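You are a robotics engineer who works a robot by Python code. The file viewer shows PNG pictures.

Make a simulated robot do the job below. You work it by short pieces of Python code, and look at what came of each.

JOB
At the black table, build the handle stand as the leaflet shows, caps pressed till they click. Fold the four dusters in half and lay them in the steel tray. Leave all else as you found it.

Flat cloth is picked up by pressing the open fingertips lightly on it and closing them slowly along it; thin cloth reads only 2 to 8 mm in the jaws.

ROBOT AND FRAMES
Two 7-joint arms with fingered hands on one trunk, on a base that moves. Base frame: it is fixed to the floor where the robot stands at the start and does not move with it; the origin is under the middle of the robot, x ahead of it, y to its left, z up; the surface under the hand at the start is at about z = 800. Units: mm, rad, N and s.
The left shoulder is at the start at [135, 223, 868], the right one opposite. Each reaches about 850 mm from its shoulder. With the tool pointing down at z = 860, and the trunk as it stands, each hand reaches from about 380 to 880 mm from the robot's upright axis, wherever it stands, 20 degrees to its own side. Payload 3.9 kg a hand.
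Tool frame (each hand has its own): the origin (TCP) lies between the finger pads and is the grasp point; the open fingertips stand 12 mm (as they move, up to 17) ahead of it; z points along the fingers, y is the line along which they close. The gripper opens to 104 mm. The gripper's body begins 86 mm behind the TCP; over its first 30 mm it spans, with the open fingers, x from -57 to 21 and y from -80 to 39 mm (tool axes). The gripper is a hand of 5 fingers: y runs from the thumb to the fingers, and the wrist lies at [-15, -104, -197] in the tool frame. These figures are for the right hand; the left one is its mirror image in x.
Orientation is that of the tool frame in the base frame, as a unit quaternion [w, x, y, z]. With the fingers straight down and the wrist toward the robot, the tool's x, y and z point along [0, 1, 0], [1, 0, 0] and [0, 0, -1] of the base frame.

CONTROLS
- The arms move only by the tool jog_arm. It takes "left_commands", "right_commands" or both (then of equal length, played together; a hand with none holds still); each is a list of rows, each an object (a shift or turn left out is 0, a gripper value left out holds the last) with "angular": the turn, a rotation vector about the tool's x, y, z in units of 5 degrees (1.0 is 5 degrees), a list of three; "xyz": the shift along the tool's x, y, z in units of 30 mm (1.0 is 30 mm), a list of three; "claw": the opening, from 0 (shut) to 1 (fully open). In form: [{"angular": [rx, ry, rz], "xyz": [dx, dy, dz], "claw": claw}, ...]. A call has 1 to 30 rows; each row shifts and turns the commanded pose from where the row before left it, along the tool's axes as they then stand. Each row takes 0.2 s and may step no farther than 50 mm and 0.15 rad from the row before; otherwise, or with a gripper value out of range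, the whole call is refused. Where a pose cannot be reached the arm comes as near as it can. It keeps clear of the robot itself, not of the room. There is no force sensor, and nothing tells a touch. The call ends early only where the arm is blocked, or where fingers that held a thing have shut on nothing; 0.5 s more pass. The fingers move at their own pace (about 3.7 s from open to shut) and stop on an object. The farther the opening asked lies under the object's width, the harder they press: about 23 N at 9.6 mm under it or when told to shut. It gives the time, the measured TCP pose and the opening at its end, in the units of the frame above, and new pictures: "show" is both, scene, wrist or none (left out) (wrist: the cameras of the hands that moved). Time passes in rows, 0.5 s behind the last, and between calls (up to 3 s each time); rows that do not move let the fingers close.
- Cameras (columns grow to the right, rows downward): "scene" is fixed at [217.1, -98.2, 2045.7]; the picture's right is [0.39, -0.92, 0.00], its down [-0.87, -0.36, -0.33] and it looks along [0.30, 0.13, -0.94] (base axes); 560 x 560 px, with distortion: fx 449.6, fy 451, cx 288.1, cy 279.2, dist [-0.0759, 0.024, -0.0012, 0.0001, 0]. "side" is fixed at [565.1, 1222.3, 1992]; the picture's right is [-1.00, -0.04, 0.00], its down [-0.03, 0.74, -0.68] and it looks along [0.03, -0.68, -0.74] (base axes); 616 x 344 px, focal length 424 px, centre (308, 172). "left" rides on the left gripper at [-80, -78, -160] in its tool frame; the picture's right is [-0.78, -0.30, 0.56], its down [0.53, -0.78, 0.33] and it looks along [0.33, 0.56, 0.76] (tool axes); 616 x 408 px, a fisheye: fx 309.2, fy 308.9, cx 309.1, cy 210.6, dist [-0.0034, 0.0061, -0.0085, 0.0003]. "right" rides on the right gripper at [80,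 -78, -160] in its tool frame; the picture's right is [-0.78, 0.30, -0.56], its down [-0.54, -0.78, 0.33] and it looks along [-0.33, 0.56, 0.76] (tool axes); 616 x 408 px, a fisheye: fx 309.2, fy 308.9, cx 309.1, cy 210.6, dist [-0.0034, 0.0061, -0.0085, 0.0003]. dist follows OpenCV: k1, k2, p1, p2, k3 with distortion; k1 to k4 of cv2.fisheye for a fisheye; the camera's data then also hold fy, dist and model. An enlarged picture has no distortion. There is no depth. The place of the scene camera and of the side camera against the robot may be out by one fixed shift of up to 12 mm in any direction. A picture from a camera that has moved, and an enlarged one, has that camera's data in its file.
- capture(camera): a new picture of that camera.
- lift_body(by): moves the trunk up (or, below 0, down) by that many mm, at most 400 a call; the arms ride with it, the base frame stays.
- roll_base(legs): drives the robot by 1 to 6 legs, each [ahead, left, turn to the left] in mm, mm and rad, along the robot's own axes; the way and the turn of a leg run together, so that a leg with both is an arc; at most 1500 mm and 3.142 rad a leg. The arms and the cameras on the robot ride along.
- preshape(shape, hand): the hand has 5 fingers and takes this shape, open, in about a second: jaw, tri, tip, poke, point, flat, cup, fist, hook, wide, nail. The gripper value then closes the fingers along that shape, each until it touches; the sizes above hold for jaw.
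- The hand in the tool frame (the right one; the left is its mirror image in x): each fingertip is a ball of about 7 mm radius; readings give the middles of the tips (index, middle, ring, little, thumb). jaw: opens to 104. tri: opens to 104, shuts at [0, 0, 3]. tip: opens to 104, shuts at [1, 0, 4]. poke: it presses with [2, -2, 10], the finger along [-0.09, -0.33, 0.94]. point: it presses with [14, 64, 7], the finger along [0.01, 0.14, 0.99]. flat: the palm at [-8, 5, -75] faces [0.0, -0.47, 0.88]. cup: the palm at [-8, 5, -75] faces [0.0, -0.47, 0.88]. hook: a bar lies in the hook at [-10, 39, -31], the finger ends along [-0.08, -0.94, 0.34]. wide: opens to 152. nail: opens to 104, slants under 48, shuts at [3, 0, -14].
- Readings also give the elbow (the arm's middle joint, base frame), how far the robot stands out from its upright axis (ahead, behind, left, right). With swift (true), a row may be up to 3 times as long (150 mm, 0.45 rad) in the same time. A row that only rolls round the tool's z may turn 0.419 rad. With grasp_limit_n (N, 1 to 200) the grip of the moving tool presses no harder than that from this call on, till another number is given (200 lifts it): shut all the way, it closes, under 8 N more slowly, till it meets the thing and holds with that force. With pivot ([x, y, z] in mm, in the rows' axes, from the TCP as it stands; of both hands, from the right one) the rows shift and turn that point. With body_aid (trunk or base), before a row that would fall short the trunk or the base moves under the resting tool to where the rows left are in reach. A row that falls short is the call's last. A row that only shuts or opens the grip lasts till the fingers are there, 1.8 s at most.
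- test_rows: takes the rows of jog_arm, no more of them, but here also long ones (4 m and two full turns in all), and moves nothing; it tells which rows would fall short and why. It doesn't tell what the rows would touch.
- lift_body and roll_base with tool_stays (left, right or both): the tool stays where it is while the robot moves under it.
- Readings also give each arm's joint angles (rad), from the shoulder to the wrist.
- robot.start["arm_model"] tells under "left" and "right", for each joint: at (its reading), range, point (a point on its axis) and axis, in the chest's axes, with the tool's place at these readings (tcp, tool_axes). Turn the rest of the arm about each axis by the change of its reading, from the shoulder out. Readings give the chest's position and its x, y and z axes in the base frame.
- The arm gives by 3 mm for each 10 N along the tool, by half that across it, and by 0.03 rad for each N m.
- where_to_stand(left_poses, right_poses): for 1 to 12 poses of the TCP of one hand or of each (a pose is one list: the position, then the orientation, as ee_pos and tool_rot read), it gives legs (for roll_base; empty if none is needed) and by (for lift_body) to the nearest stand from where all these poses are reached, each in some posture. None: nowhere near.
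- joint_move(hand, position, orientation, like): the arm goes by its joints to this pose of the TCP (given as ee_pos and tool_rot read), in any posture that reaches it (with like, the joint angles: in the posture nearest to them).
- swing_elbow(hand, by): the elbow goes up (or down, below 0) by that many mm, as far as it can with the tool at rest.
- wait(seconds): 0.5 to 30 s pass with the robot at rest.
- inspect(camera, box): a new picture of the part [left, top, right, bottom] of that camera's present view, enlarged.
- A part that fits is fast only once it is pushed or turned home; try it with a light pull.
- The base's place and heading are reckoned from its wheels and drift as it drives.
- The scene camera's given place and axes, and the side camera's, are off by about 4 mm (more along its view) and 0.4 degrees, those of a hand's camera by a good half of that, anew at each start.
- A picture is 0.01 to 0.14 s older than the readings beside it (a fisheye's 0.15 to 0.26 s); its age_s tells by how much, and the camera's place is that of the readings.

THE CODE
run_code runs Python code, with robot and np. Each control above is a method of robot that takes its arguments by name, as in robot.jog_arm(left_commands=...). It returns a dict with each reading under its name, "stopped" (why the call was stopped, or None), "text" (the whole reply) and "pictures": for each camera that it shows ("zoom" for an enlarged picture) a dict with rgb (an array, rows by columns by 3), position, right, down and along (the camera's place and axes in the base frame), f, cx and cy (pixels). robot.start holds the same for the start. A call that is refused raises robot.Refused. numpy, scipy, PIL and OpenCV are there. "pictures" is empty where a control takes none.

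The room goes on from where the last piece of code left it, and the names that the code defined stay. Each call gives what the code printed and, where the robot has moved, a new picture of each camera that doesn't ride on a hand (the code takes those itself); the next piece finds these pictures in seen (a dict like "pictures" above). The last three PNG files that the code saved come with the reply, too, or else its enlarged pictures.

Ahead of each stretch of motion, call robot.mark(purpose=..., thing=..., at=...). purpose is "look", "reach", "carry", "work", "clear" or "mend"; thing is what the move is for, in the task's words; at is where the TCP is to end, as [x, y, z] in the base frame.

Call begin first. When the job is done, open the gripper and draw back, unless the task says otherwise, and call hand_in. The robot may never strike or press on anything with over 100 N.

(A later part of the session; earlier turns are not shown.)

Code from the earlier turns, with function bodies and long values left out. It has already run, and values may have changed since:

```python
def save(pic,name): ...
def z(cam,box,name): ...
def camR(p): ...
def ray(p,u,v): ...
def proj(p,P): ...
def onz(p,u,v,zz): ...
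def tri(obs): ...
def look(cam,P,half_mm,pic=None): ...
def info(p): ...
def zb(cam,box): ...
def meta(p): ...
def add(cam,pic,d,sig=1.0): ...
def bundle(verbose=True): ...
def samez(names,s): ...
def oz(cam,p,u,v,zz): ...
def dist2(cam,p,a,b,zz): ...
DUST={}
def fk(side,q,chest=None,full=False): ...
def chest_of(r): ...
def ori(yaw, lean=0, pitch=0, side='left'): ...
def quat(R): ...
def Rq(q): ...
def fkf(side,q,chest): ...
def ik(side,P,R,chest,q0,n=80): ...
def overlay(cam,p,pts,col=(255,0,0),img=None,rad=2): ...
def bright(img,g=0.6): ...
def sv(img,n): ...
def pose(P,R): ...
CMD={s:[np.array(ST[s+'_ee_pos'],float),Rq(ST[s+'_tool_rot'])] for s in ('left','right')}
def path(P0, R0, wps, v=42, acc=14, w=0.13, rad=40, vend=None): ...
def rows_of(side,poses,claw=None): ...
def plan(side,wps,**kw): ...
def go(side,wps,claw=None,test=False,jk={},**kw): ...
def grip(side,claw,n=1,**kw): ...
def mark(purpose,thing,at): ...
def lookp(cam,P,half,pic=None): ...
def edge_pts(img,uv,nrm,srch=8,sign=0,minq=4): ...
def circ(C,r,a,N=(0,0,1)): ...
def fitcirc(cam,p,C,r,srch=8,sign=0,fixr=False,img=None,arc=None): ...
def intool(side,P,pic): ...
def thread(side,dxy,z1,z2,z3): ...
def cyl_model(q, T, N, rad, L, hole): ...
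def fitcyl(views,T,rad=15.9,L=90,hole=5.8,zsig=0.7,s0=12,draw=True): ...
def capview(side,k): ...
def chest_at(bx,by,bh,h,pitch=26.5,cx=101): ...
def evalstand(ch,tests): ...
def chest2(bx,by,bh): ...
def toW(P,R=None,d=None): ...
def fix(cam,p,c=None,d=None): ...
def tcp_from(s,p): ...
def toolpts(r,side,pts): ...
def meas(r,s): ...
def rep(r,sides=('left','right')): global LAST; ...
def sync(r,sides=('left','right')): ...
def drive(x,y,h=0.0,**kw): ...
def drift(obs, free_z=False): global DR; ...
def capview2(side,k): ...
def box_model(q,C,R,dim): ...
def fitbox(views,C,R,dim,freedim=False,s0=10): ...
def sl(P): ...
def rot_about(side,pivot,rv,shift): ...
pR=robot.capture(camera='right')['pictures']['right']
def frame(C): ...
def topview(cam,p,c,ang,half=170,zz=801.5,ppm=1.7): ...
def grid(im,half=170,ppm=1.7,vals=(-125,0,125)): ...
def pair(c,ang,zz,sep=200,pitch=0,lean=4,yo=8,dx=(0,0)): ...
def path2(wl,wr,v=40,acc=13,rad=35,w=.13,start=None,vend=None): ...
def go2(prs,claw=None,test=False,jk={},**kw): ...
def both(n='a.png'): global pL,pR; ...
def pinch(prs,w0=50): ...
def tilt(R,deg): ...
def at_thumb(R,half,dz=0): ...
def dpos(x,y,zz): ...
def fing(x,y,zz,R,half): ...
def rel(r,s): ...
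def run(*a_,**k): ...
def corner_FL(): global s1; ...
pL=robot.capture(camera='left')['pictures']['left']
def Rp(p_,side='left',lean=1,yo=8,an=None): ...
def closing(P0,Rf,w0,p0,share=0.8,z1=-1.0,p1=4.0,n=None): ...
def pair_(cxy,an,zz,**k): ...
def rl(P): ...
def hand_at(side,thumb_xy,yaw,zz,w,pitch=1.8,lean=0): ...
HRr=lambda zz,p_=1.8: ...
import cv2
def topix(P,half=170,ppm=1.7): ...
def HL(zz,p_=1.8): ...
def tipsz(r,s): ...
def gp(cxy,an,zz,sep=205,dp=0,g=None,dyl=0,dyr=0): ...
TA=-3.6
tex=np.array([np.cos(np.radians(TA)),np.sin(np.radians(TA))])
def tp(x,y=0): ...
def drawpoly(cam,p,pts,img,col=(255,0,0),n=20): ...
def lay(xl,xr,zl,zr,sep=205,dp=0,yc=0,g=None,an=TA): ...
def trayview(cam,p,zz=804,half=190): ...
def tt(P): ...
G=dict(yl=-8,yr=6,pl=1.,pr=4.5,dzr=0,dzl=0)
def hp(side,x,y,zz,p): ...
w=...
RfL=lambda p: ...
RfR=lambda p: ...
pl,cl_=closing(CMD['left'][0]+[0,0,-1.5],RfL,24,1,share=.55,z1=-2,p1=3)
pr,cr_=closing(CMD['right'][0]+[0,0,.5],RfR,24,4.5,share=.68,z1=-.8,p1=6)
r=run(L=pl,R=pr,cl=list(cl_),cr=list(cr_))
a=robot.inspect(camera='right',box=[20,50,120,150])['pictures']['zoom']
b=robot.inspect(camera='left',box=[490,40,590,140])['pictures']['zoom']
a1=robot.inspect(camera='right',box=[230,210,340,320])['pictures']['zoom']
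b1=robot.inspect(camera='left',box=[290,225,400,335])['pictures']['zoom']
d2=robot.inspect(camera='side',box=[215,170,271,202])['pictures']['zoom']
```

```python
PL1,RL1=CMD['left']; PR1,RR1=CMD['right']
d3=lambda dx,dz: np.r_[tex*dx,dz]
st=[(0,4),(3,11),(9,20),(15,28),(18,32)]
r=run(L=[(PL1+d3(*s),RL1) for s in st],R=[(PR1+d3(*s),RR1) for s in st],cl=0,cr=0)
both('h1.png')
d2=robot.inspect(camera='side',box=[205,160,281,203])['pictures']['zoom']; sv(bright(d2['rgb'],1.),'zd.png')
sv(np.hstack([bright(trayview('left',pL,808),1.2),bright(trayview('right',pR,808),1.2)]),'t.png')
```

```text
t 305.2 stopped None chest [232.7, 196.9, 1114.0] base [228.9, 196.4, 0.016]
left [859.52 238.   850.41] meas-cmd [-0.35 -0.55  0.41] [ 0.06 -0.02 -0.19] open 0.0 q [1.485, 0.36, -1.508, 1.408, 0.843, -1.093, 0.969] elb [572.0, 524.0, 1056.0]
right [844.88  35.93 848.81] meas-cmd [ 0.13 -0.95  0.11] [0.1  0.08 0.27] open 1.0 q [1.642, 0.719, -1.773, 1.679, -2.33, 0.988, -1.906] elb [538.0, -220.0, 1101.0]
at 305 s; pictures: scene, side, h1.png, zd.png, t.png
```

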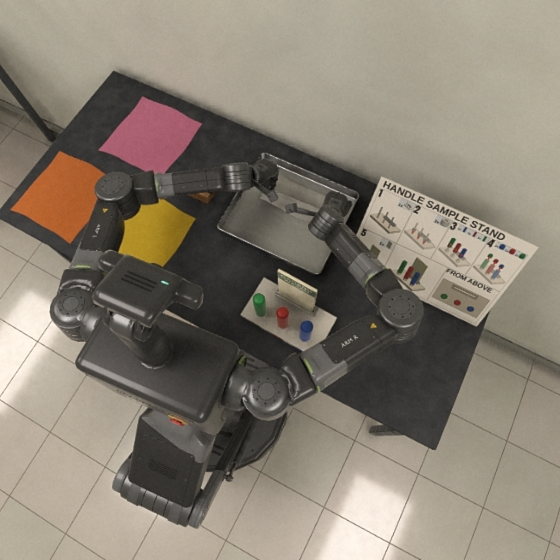

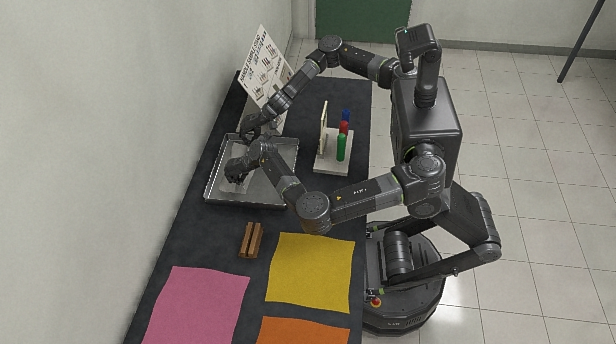

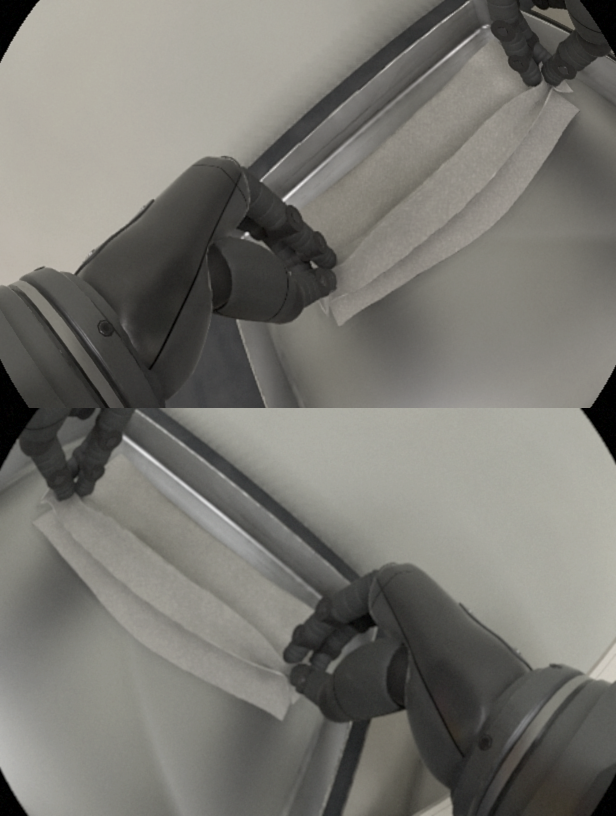

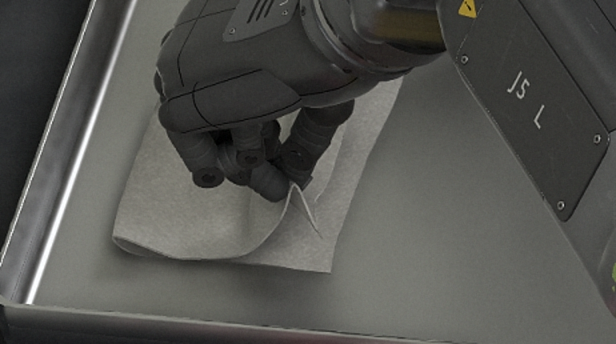

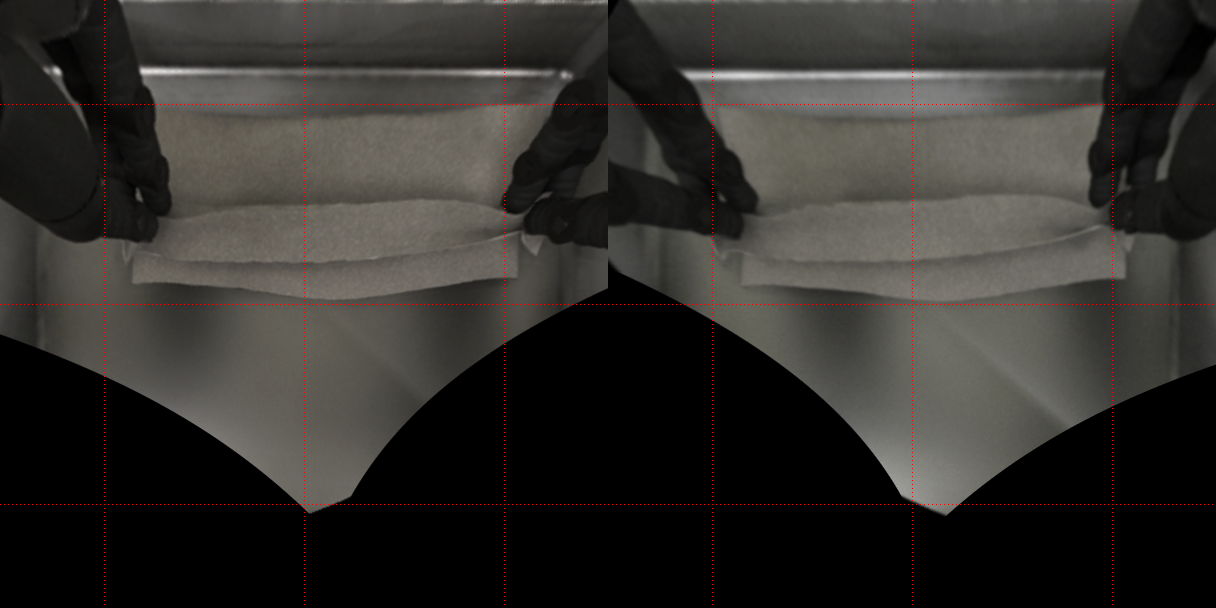

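```python
G=dict(yl=-8,yr=6,pl=3.,pr=6.,dzr=0,dzl=0)
print(tt(CMD['left'][0]),tt(CMD['right'][0]))
w=[lay(112,112,904,904,sep=203,yc=-14),lay(138,138,896,896,sep=203,yc=-14)]
w2=[lay(54,56,826,826,sep=204,yc=-13,dp=-10)]
mark('mend','grey duster',w2[-1]['left'][0])
r=go2(w,claw=0,v=20,acc=7,rad=25)
r=go2(w2,claw=0,v=18,acc=6)
both('h1.png')
d2=robot.inspect(camera='side',box=[200,160,276,203])['pictures']['zoom']; sv(bright(d2['rgb'],1.),'zd.png')
sv(np.hstack([bright(trayview('left',pL,808),1.2),bright(trayview('right',pR,808),1.2)]),'t.png')
```

```text
[ 37.5  86.1 850. ] [  35.1 -116.1  848.7]
t 307.2 stopped None chest [233.7, 196.6, 1114.1] base [228.9, 196.4, 0.016]
left [959.41 232.64 895.91] meas-cmd [-0.81 -1.02 -0.09] [ 0.15  0.05 -0.19] open 0.0 q [1.566, 0.089, -1.401, 0.77, 1.047, -0.988, 0.539] elb [592.0, 438.1, 1082.0]
right [947.68  30.66 895.21] meas-cmd [ 0.2  -0.4  -0.79] [0.18 0.17 0.27] open 1.0 q [1.689, 0.515, -1.712, 1.175, -2.042, 0.89, -2.29] elb [572.0, -163.0, 1115.0]
t 309.6 stopped None chest [233.3, 196.8, 1113.2] base [228.9, 196.4, 0.016]
left [875.92 240.08 826.11] meas-cmd [-0.56 -0.35  0.11] [ 0.05  0.25 -0.05] open 0.0 q [1.477, 0.234, -1.473, 1.108, 1.044, -1.127, 0.73] elb [582.0, 485.0, 1051.0]
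right [865.99  36.09 825.51] meas-cmd [ 0.32 -0.62 -0.49] [ 0.1  -0.11  0.18] open 1.0 q [1.627, 0.604, -1.758, 1.417, -2.058, 0.984, -2.154] elb [558.0, -189.0, 1095.0]
at 310 s; pictures: scene, side, h1.png, zd.png, t.png
```

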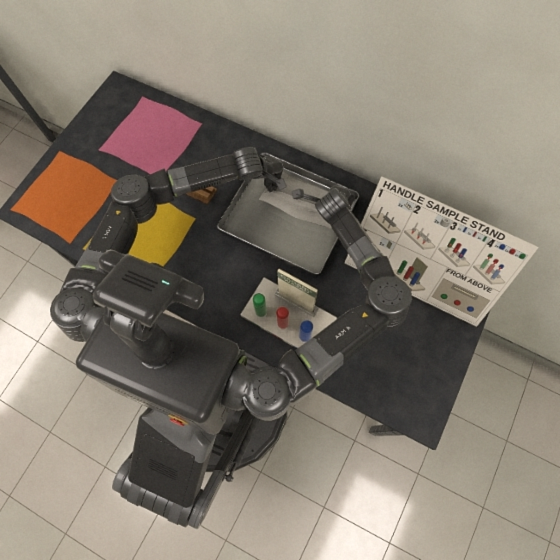

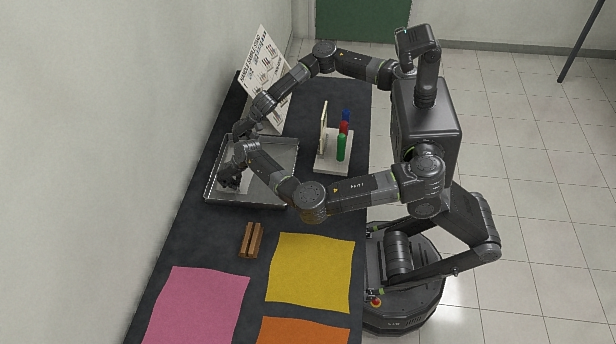

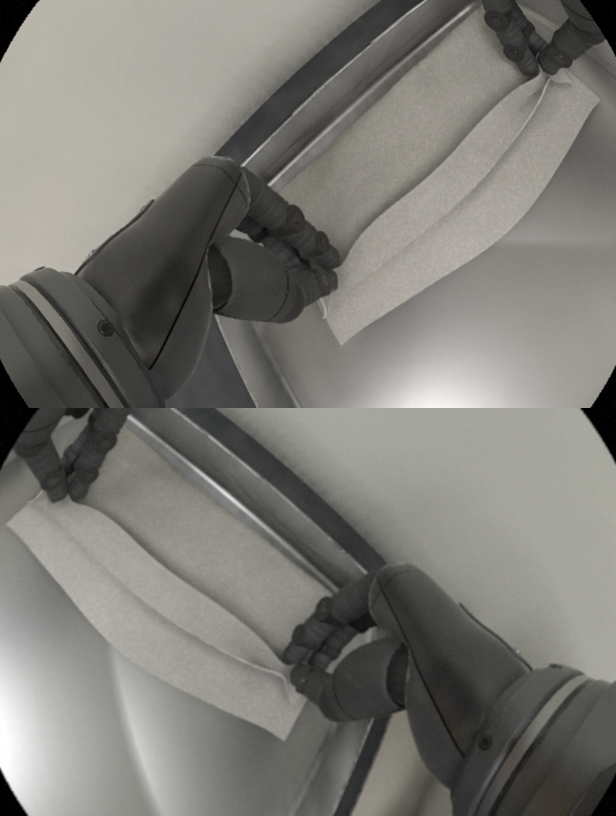

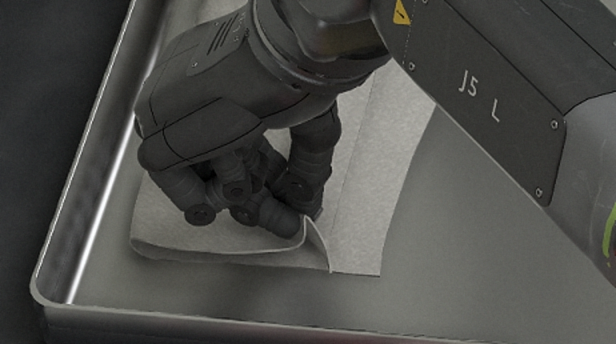

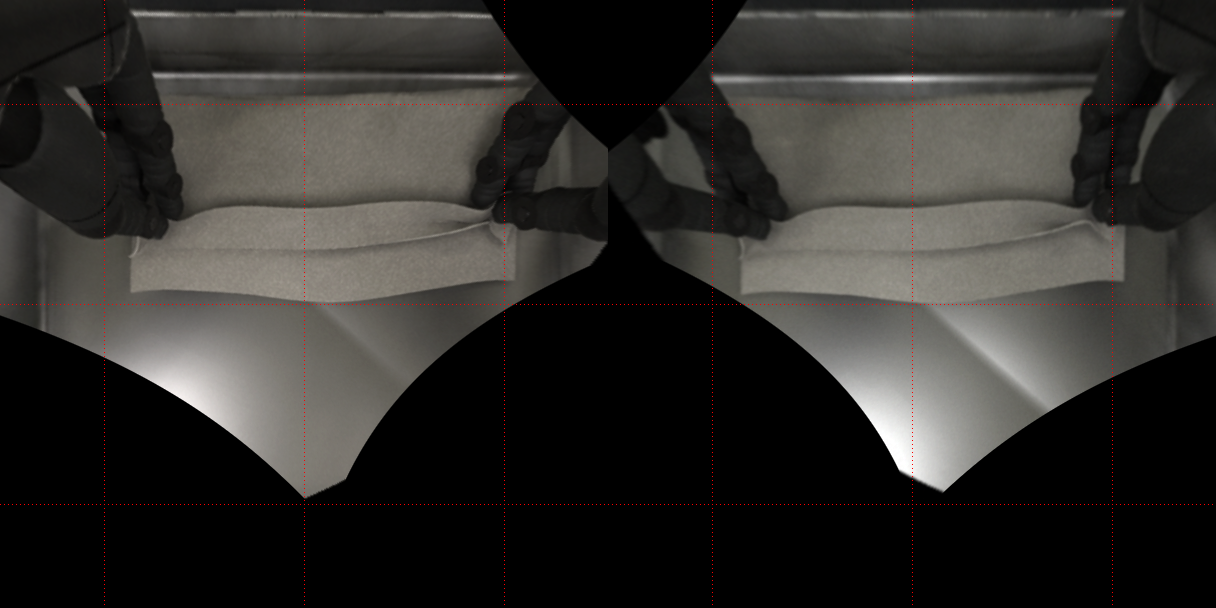

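```python
mark('clear','grey duster',lay(48,53,895,895,sep=204,yc=-13)['left'][0])
seq=[(0,0,-2,0),(1,0,-4,0),(1,0,-4,6),(1,.5,-3,12),(1,1,-2,18),(1,2,-1,24),(1,4,0,28),(1,8,0,30),(1,18,0,30),(1,34,0,30),(1,52,0,30),(1,64,0,30),(1,70,0,30)]
rows=[lay(51-3*k,54.5-1.5*k,825+d,825+d,sep=204,yc=-13,dp=-10+p_) for k,d,p_,_ in seq]
cl=[s[3] for s in seq]
r=run(L=[x['left'] for x in rows],R=[x['right'] for x in rows],cl=cl,cr=cl)
both('h1.png')
d2=robot.inspect(camera='side',box=[200,160,276,203])['pictures']['zoom']; sv(bright(d2['rgb'],1.),'zd.png')
sv(np.hstack([bright(trayview('left',pL,808),1.2),bright(trayview('right',pR,808),1.2)]),'t.png')
```

```text
t 313.2 stopped None chest [232.9, 196.9, 1114.3] base [228.9, 196.4, 0.016]
left [869.52 239.99 895.31] meas-cmd [-0.97 -0.79  0.31] [-0.12  0.1   0.05] open 29.7 q [1.576, 0.262, -1.431, 1.182, 1.107, -1.243, 0.735] elb [584.0, 493.0, 1086.0]
right [862.39  36.1  895.21] meas-cmd [-0.29 -0.83  0.21] [0.01 0.13 0.18] open 29.0 q [1.735, 0.628, -1.709, 1.464, -1.962, 1.101, -2.206] elb [554.0, -195.0, 1127.0]
at 313 s; pictures: scene, side, h1.png, zd.png, t.png
```

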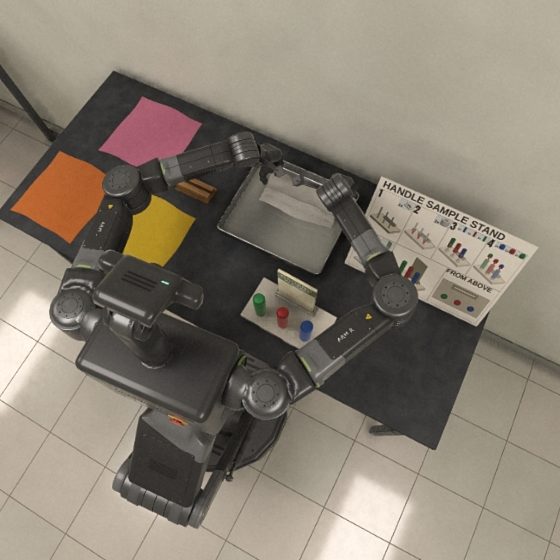

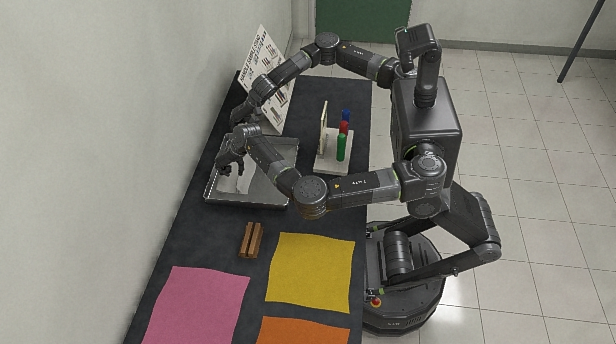

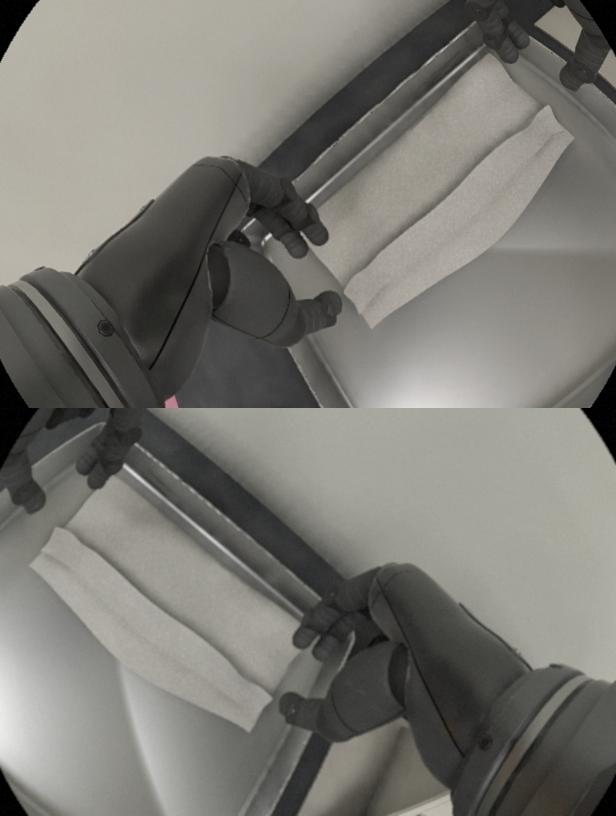

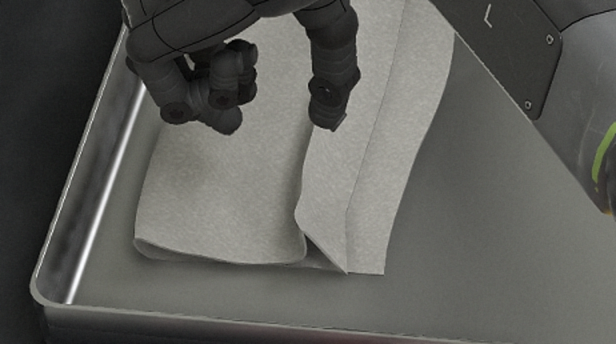

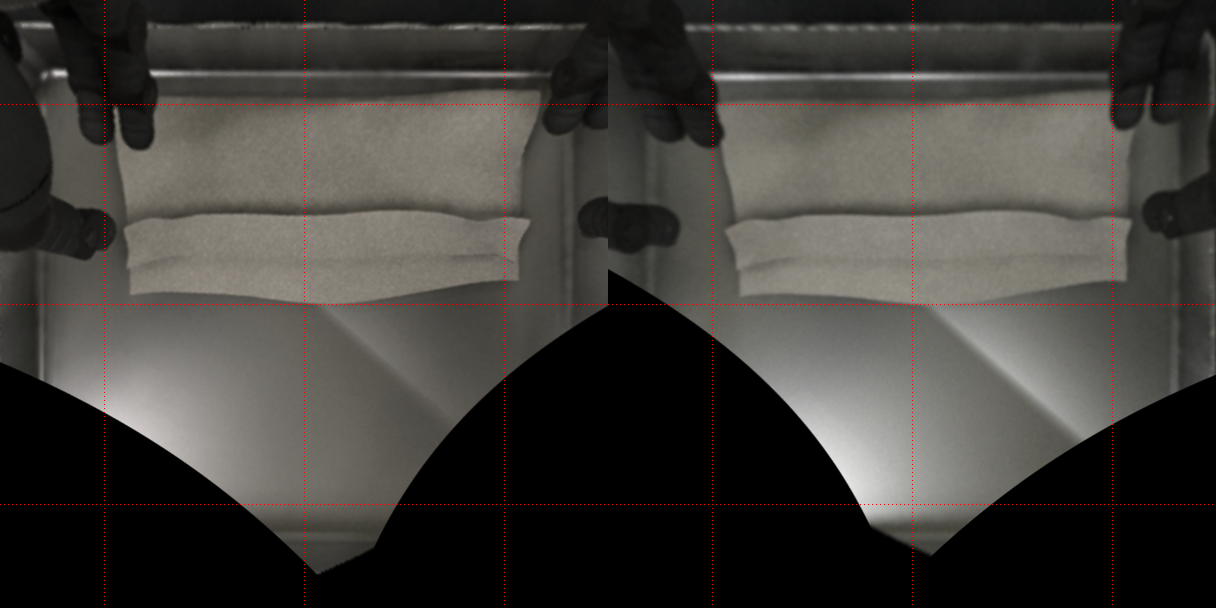

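```python
w=[dict(left=hp('left',50,88,838,2),right=hp('right',51,-115,838,3)),dict(left=hp('left',50,88,817.3,2),right=hp('right',51,-115,817.3,3))]
mark('mend','grey duster',w[-1]['left'][0])
r=go2(w,claw=15,v=16,acc=6,rad=10)
for s in('left','right'): print(s,meas(r,s)[0]-CMD[s][0],[tt(x) for x in tipsz(r,s)])
both('h1.png')
d2=robot.inspect(camera='side',box=[200,160,276,203])['pictures']['zoom']; sv(bright(d2['rgb'],1.),'zd.png')
sv(np.hstack([bright(trayview('left',pL,808),1.2),bright(trayview('right',pR,808),1.2)]),'t.png')
```

```text
t 315.1 stopped None chest [232.3, 197.0, 1113.9] base [228.9, 196.4, 0.016]
left [871.52 239.38 818.71] meas-cmd [-0.91 -0.3   1.41] [0.13 0.11 0.06] open 14.9 q [1.44, 0.319, -1.518, 1.299, 0.838, -1.031, 0.927] elb [573.0, 512.0, 1041.0]
right [860.29  36.3  819.11] meas-cmd [-0.39 -0.72  1.81] [0.01 0.16 0.1 ] open 14.2 q [1.607, 0.654, -1.792, 1.538, -2.267, 0.932, -1.974] elb [549.0, -203.0, 1090.0]
left [-0.91 -0.3   1.41] [array([ 62.1,  76.8, 815.7]), array([ 63.9,  94.7, 815.1]), array([ 34. ,  89.7, 815. ])]
right [-0.39 -0.72  1.81] [array([  63.8, -105.8,  815.5]), array([  66.6, -123.4,  815.5]), array([  36. , -117.6,  815.2])]
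at 315 s; pictures: scene, side, h1.png, zd.png, t.png
```

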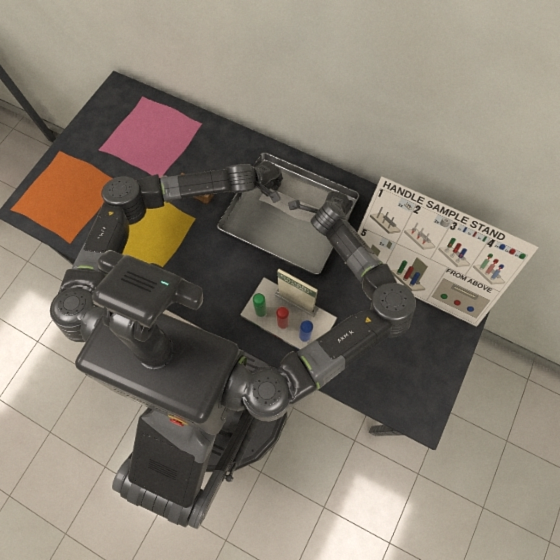

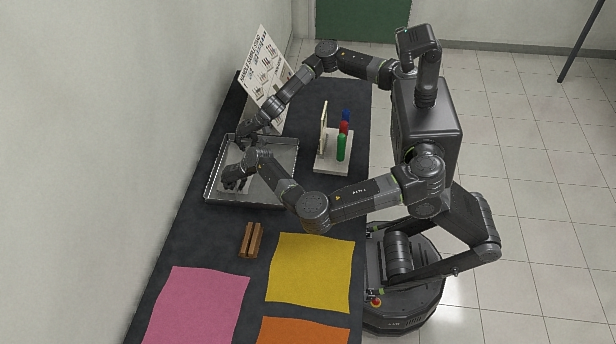

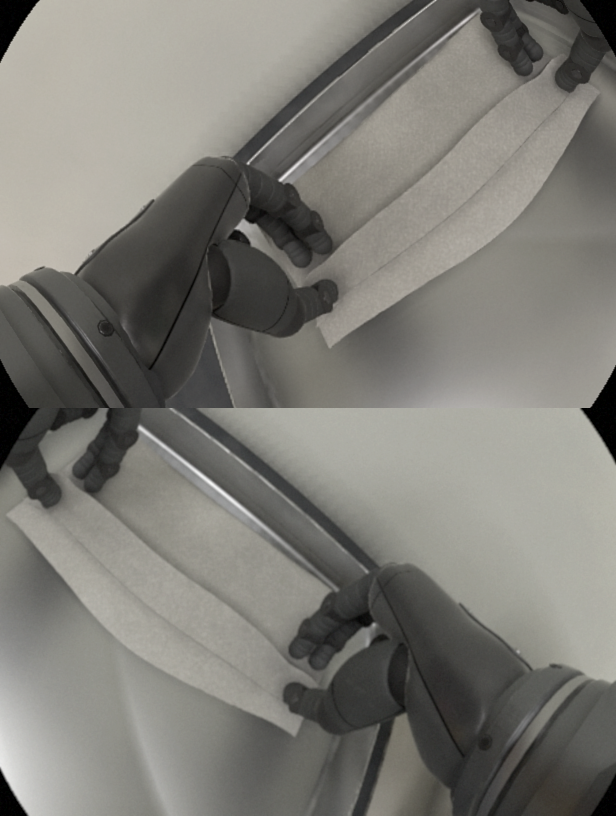

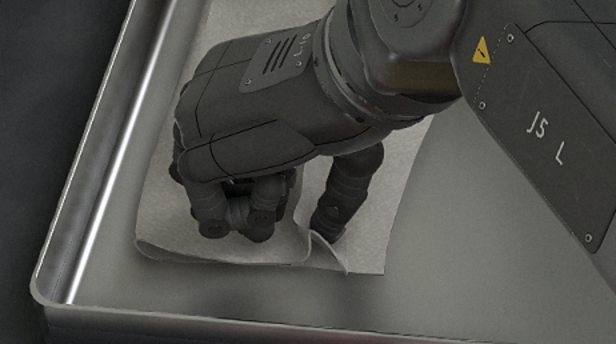

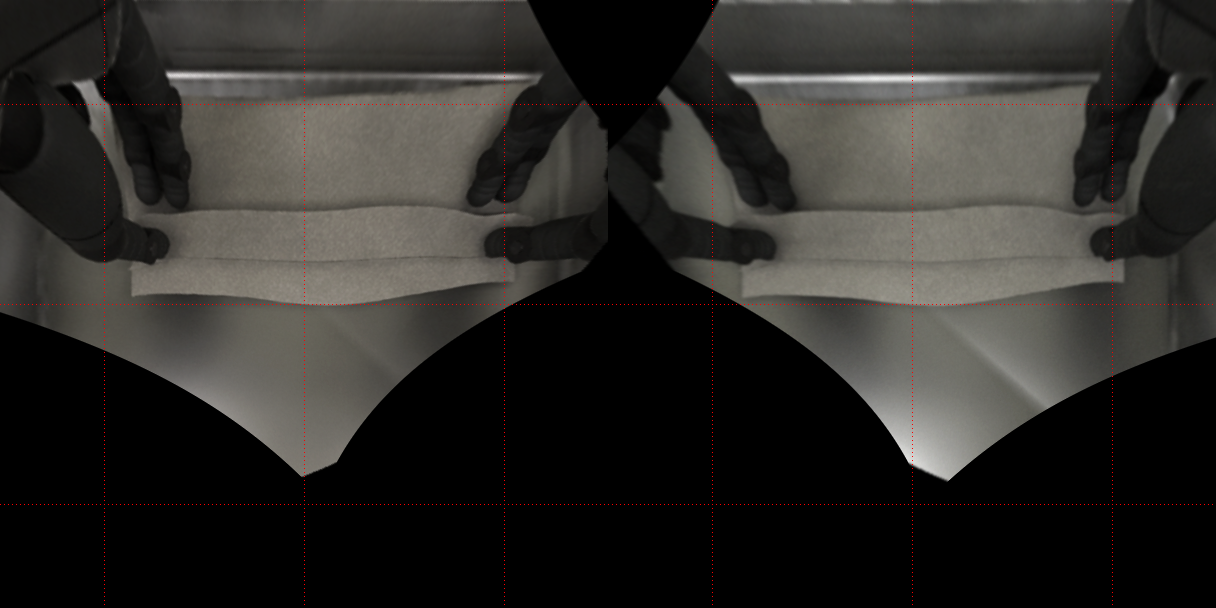

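```python
n=6
L=[hp('left',50-11*i/n,88+1.5*i/n,817.5,2) for i in range(1,n+1)]; Rr=[hp('right',51-11*i/n,-115-1.1*i/n,817.7,3) for i in range(1,n+1)]
cl=[15+22*i/n for i in range(1,n+1)]
L+=[L[-1]]; Rr+=[Rr[-1]]; cl+=[37]
for d in (3,9,20,36,54,68,75):
    L.append((L[n][0]+[0,0,d],L[n][1])); Rr.append((Rr[n][0]+[0,0,d],Rr[n][1])); cl.append(37)
r=run(L=L,R=Rr,cl=cl,cr=cl)
both('h1.png')
d2=robot.inspect(camera='side',box=[200,160,276,203])['pictures']['zoom']; sv(bright(d2['rgb'],1.),'zd.png')
sv(np.hstack([bright(trayview('left',pL,808),1.2),bright(trayview('right',pR,808),1.2)]),'t.png')
```

```text
t 318.5 stopped None chest [233.0, 196.9, 1113.6] base [228.9, 196.4, 0.016]
left [860.92 241.3  893.21] meas-cmd [-0.62 -0.57  0.71] [0.13 0.11 0.06] open 34.6 q [1.552, 0.361, -1.464, 1.408, 0.93, -1.168, 0.915] elb [575.0, 525.0, 1077.0]
right [850.19  36.22 892.91] meas-cmd [ 0.55 -0.4   0.21] [0.01 0.33 0.1 ] open 38.9 q [1.733, 0.702, -1.74, 1.635, -2.145, 1.056, -2.035] elb [541.0, -215.0, 1125.0]
at 318 s; pictures: scene, side, h1.png, zd.png, t.png
```

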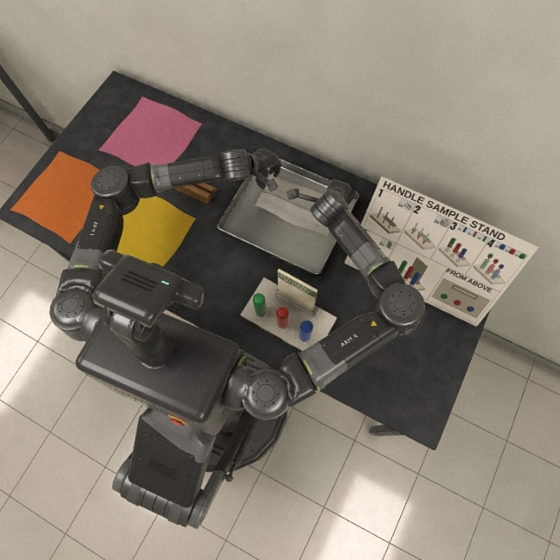

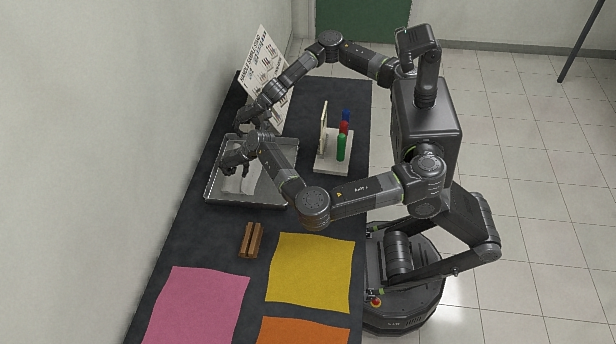

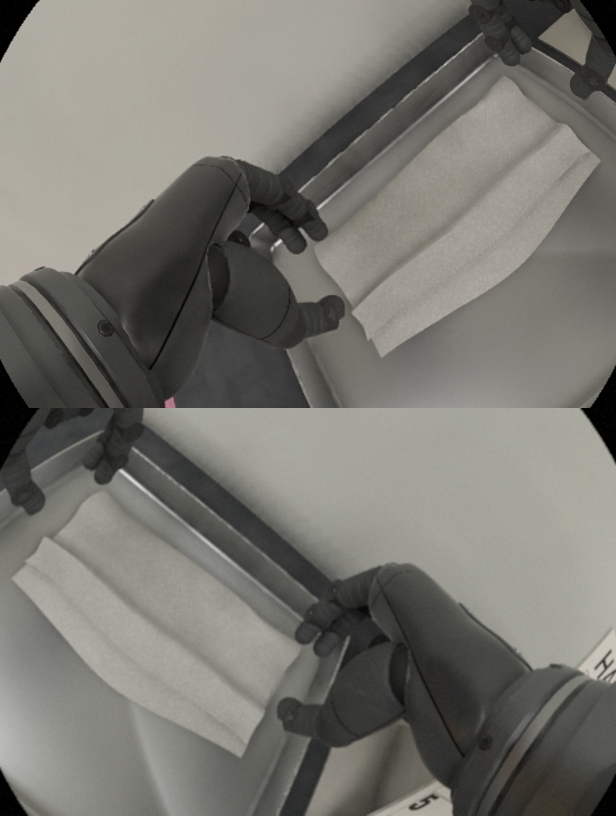

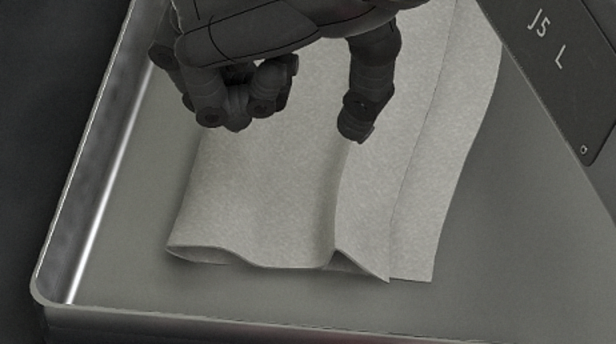

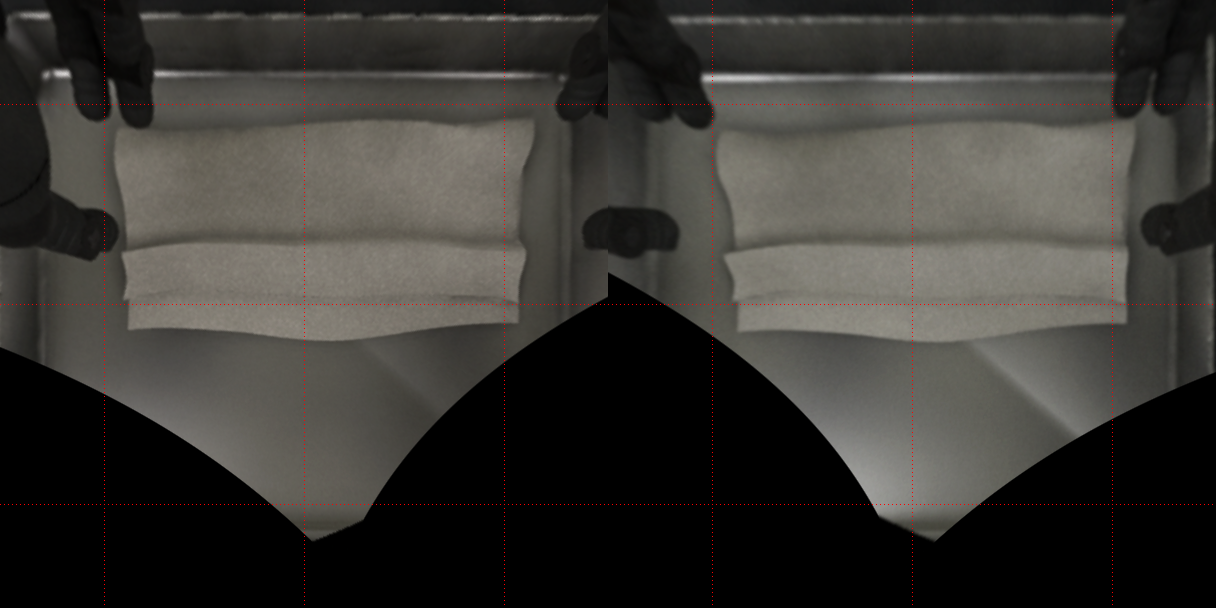

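```python
S=robot.capture(camera='scene')['pictures']['scene']
cY,aY=frame(DUST['yellow']); print(cY,np.degrees(aY))
def fr(cc,aa):
    e1=np.array([np.cos(aa),np.sin(aa),0]); e2=np.array([-np.sin(aa),np.cos(aa),0])
    return lambda x,y,zz=0: np.r_[(cc+e1*x+e2*y)[:2],zz]
fY=fr(cY,aY); ad=np.degrees(aY)
def picks(f,ad,zz,dx=0):
    return [('left',f(-92+dx,104,zz),ori(ad-8,0,2,'left')),('right',f(-92+dx,-104,zz),ori(ad+8,0,3,'right'))]
for bx in (60,100,140):
  for by in (400,470,540):
    for bh in (-5,5):
        ch=chest2(bx,by,bh)
        print(bx,by,bh,np.array(evalstand(ch,picks(fY,ad,813)+picks(fY,ad,1100,130))))
```

```text
[582.19 554.88 801.  ] -6.079706976891694
60 400 -5 [0.28 0.39 0.6  0.44]
60 400 5 [0.41 0.52 0.66 0.59]
60 470 -5 [0.23 0.45 0.6  0.64]
60 470 5 [0.37 0.35 0.66 0.58]
60 540 -5 [0.25 0.34 0.6  0.67]
60 540 5 [0.38 0.22 0.66 0.57]
100 400 -5 [0.15 0.35 0.57 0.48]
100 400 5 [0.27 0.42 0.64 0.56]
100 470 -5 [0.1  0.36 0.57 0.63]
100 470 5 [0.23 0.24 0.64 0.54]
100 540 -5 [0.11 0.23 0.57 0.62]
100 540 5 [0.25 0.1  0.64 0.53]
140 400 -5 [0.03 0.29 0.54 0.51]
140 400 5 [0.14 0.34 0.62 0.53]
140 470 -5 [-17.     0.25   0.53   0.59]
140 470 5 [0.1  0.15 0.62 0.51]
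140 540 -5 [-6.    0.11  0.54  0.58]
140 540 5 [0.12 0.   0.61 0.48]
at 318 s; pictures: none, as the robot has not moved
```

```python
mark('reach','yellow duster',fY(-92,104,813))
r=drive(60,400,6.0)
def pk(f,ad,zz,xl=-92,xr=-92,yl=104,yr=-104,pl=1.8,pr=3.0):
    return dict(left=(f(xl,yl,zz),ori(ad-8,0,pl,'left')),right=(f(xr,yr,zz),ori(ad+8,0,pr,'right')))
w=[pk(fY,ad,880),pk(fY,ad,850)]
w[0]=pk(fY,ad,885,-70,-70,90,-118)
go2(w,claw=34,test=True)
```

```text
t 321.0 stopped None chest [53.8, 388.5, 1113.6] base [53.1, 392.4, 0.111]
left [675.73 489.61 892.91] meas-cmd [0. 0. 0.] [0. 0. 0.] open 34.6 q [1.552, 0.361, -1.464, 1.408, 0.93, -1.168, 0.915] elb [365.0, 746.0, 1077.0]
right [683.2  284.2  892.61] meas-cmd [0. 0. 0.] [0. 0. 0.] open 38.9 q [1.733, 0.702, -1.74, 1.635, -2.145, 1.056, -2.033] elb [398.0, 6.0, 1125.0]
every row is in reach
left fingertips at the last pose, as now bent (base frame): [[521.0, 652.0, 846.0], [526.0, 670.0, 846.0], [496.0, 693.0, 904.0], [498.0, 705.0, 911.0], [474.0, 673.0, 845.0]]
right fingertips at the last pose, as now bent (base frame): [[502.0, 469.0, 847.0], [502.0, 452.0, 847.0], [468.0, 435.0, 905.0], [467.0, 424.0, 911.0], [450.0, 459.0, 845.0]] rows 10
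at 321 s; pictures: scene, side
```

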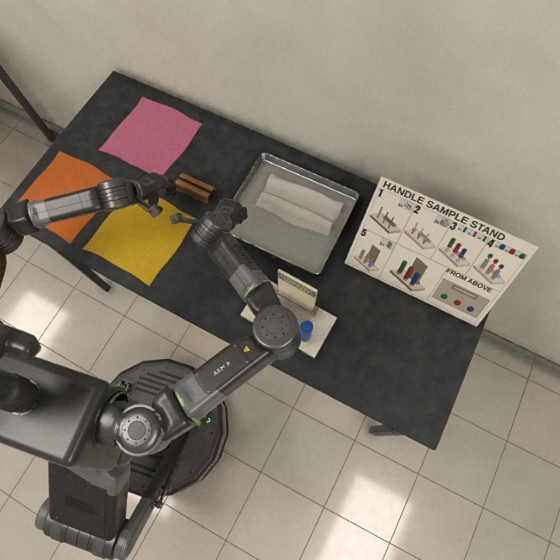

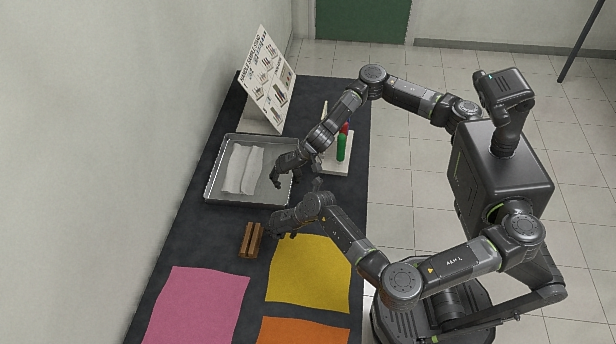

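```python
r=go2(w,claw=34,v=42,acc=14,rad=40)
r=robot.wait(seconds=0.5)
both('h1.png')
def marks(im,cc,aa,poses,w_=34,half=170,ppm=1.7):
    e1=np.array([np.cos(aa),np.sin(aa),0]); e2=np.array([-np.sin(aa),np.cos(aa),0])
    for side,(P,R) in poses.items():
        s=1 if side=='right' else -1
        for q in ([0,-(w_/2+7.5),3],[8*s,w_/2+7,3],[-9*s,w_/2+7,3]):
            d=P+R@np.array(q)-cc
            cv2.circle(im,(int(round((half-d@e2)*ppm)),int(round((half-d@e1)*ppm))),12,(255,0,255),1)
    return im
def tv2(cc,aa,poses):
    return np.hstack([marks(grid(topview(s,p,cc,aa)),cc,aa,poses) for s,p in(('left',pL),('right',pR))])
sv(tv2(cY,aY,pk(fY,ad,813)),'t.png')
```

```text
t 324.0 stopped None chest [51.7, 390.8, 1114.4] base [53.0, 392.4, 0.111]
left [501.23 669.9  849.31] meas-cmd [-0.49  1.86 -0.69] [-0.14 -0.3   0.02] open 33.7 q [1.368, 1.154, -1.456, 2.107, 0.937, -0.956, 0.757] elb [177.0, 921.0, 1069.0]
right [479.69 460.73 850.41] meas-cmd [-0.01 -0.47  0.41] [ 0.27 -0.07  0.1 ] open 32.3 q [1.635, 0.232, -1.772, 2.019, -2.354, 1.625, -1.223] elb [442.0, 151.0, 1097.0]
at 325 s; pictures: scene, side, h1.png, t.png
```

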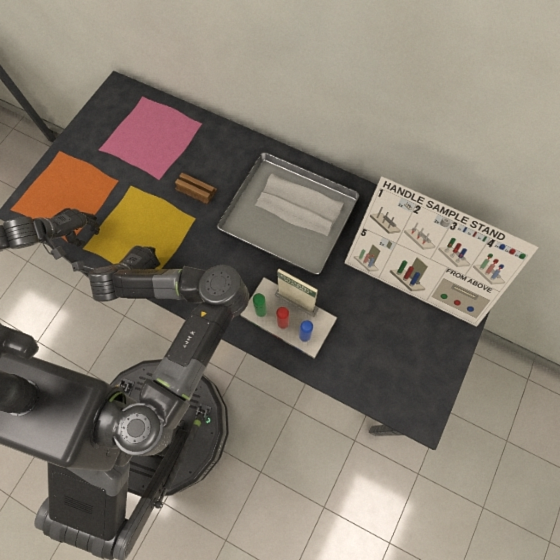

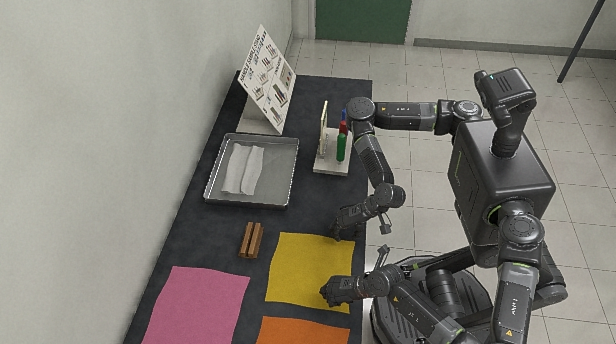

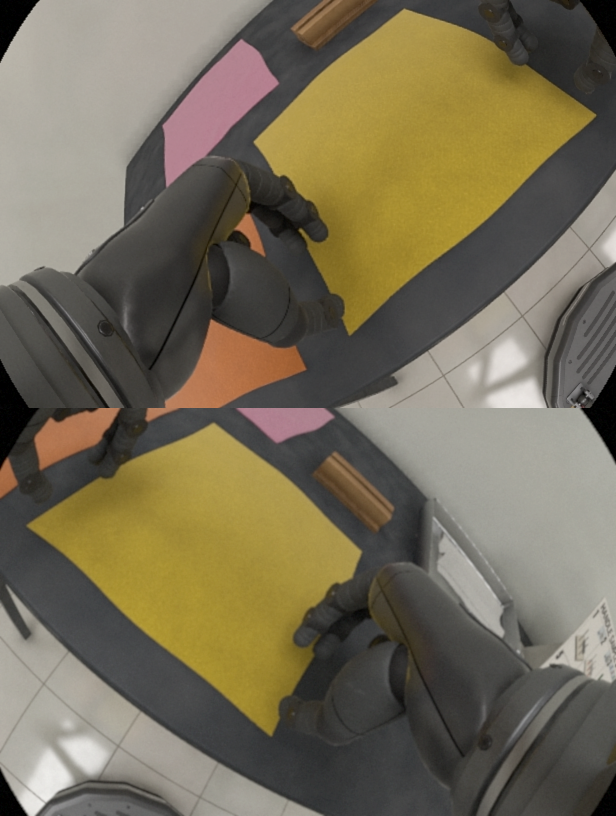

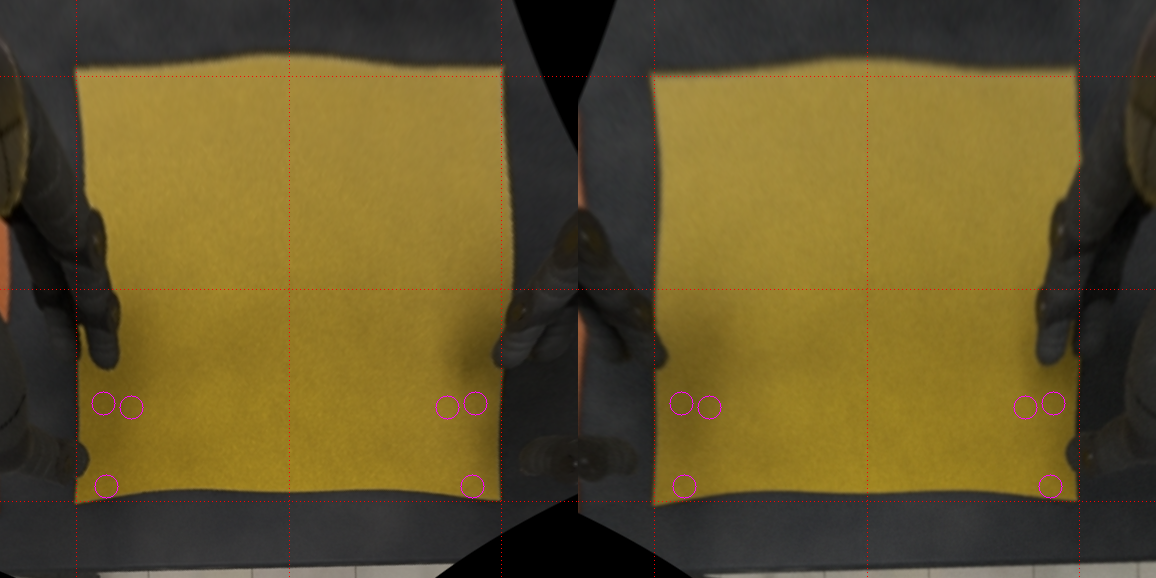

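```python
def offs(r): return {s:meas(r,s)[0]-CMD[s][0] for s in('left','right')}
def down(f,ad,zl,zr,**k):
    def at(dz):
        a_=pk(f,ad,zl+dz,**k); b_=pk(f,ad,zr+dz,**k); return a_['left'],b_['right']
    rows=[at(d) for d in (30,20,11,5,2,0)]
    r=run(L=[x[0] for x in rows],R=[x[1] for x in rows],cl=34,cr=34)
    for s in('left','right'): print(s,'defl',(meas(r,s)[0]-CMD[s][0])[2]-OFF[s][2],tipsz(r,s))
    return r
OFF=offs(r); print(OFF)
KY=dict(xl=-88,xr=-87.5,yl=103,yr=-104)
r=down(fY,ad,812.4-OFF['left'][2],811.9-OFF['right'][2],**KY)
```

```text
{'left': array([-0.49,  1.86, -0.69]), 'right': array([-0.01, -0.47,  0.51])}
t 326.1 stopped None chest [50.9, 390.5, 1113.6] base [53.0, 392.4, 0.111]
left [505.03 667.79 814.11] meas-cmd [-0.57  1.17  1.02] [-0.05 -0.23  0.02] open 33.7 q [1.332, 1.122, -1.52, 2.061, 0.846, -0.885, 0.801] elb [184.0, 917.0, 1059.0]
right [483.49 460.93 814.41] meas-cmd [-0.68  0.2   3.02] [0.11 0.08 0.09] open 33.0 q [1.58, 0.223, -1.833, 1.972, -2.428, 1.574, -1.21] elb [441.0, 154.0, 1077.0]
left defl 1.710137662028501 [array([526.4, 652.9, 810.6]), array([530.1, 670.2, 810.9]), array([480.7, 673.8, 809.7])]
right defl 2.510137662028569 [array([506.9, 469.8, 811.6]), array([508.1, 452.7, 811.9]), array([458.7, 458.9, 809.9])]
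at 326 s; pictures: scene, side
```

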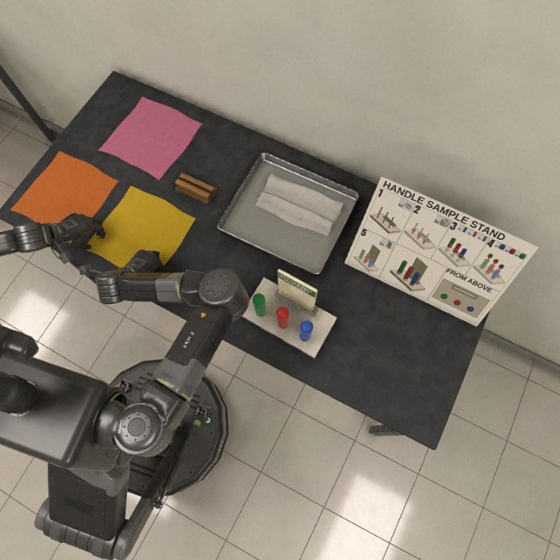

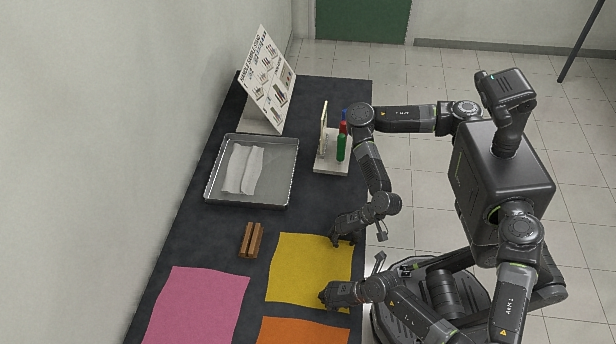

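```python
def pinch(ad,dzl=0,dzr=0,p0l=1.8,p0r=1.8,yl=-8,yr=8):
    RfL=lambda p:ori(ad+yl,0,p,'left'); RfR=lambda p:ori(ad+yr,0,p,'right')
    pl,cl_=closing(CMD['left'][0]+[0,0,dzl],RfL,34,p0l,share=.8,z1=-1,p1=p0l+2.2)
    pr,cr_=closing(CMD['right'][0]+[0,0,dzr],RfR,34,p0r,share=.8,z1=-1,p1=p0r+2.2)
    r=run(L=pl,R=pr,cl=list(cl_),cr=list(cr_))
    for s in('left','right'): print(s,tipsz(r,s),r[s+'_fingertips'])
    return r
mark('work','yellow duster',CMD['left'][0]+[11,-3,0])
r=pinch(ad,0.1,0.5)
both('h1.png')
```

```text
t 328.4 stopped None chest [49.7, 390.5, 1113.5] base [53.0, 392.4, 0.111]
left [516.42 664.77 814.71] meas-cmd [-2.36  1.46  2.52] [-0.15  0.1   0.08] open 3.0 q [1.321, 1.103, -1.51, 2.035, 0.819, -0.862, 0.813] elb [189.0, 914.1, 1055.0]
right [494.19 461.91 814.31] meas-cmd [-3.57  0.72  3.42] [-0.09  0.59  0.33] open 6.3 q [1.583, 0.227, -1.836, 1.941, -2.433, 1.546, -1.236] elb [441.0, 153.0, 1078.0]
left [array([511.3, 657.5, 812.5]), array([516.5, 673.7, 811.8]), array([494. , 670.2, 809.4])] [[-8.3, -3.4, 2.0], [8.7, -2.3, 2.7], [25.1, -6.7, -56.1], [35.9, -7.6, -61.9], [-0.1, -23.4, 3.7]]
right [array([490.7, 468.4, 812. ]), array([493.4, 452.7, 810.7]), array([470.3, 459.6, 810.1])] [[6.6, -3.4, 2.1], [-9.2, -1.4, 3.5], [-24.6, -6.5, -55.0], [-36.2, -8.2, -63.4], [-1.4, -24.2, 2.8]]
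at 329 s; pictures: scene, side, h1.png
```

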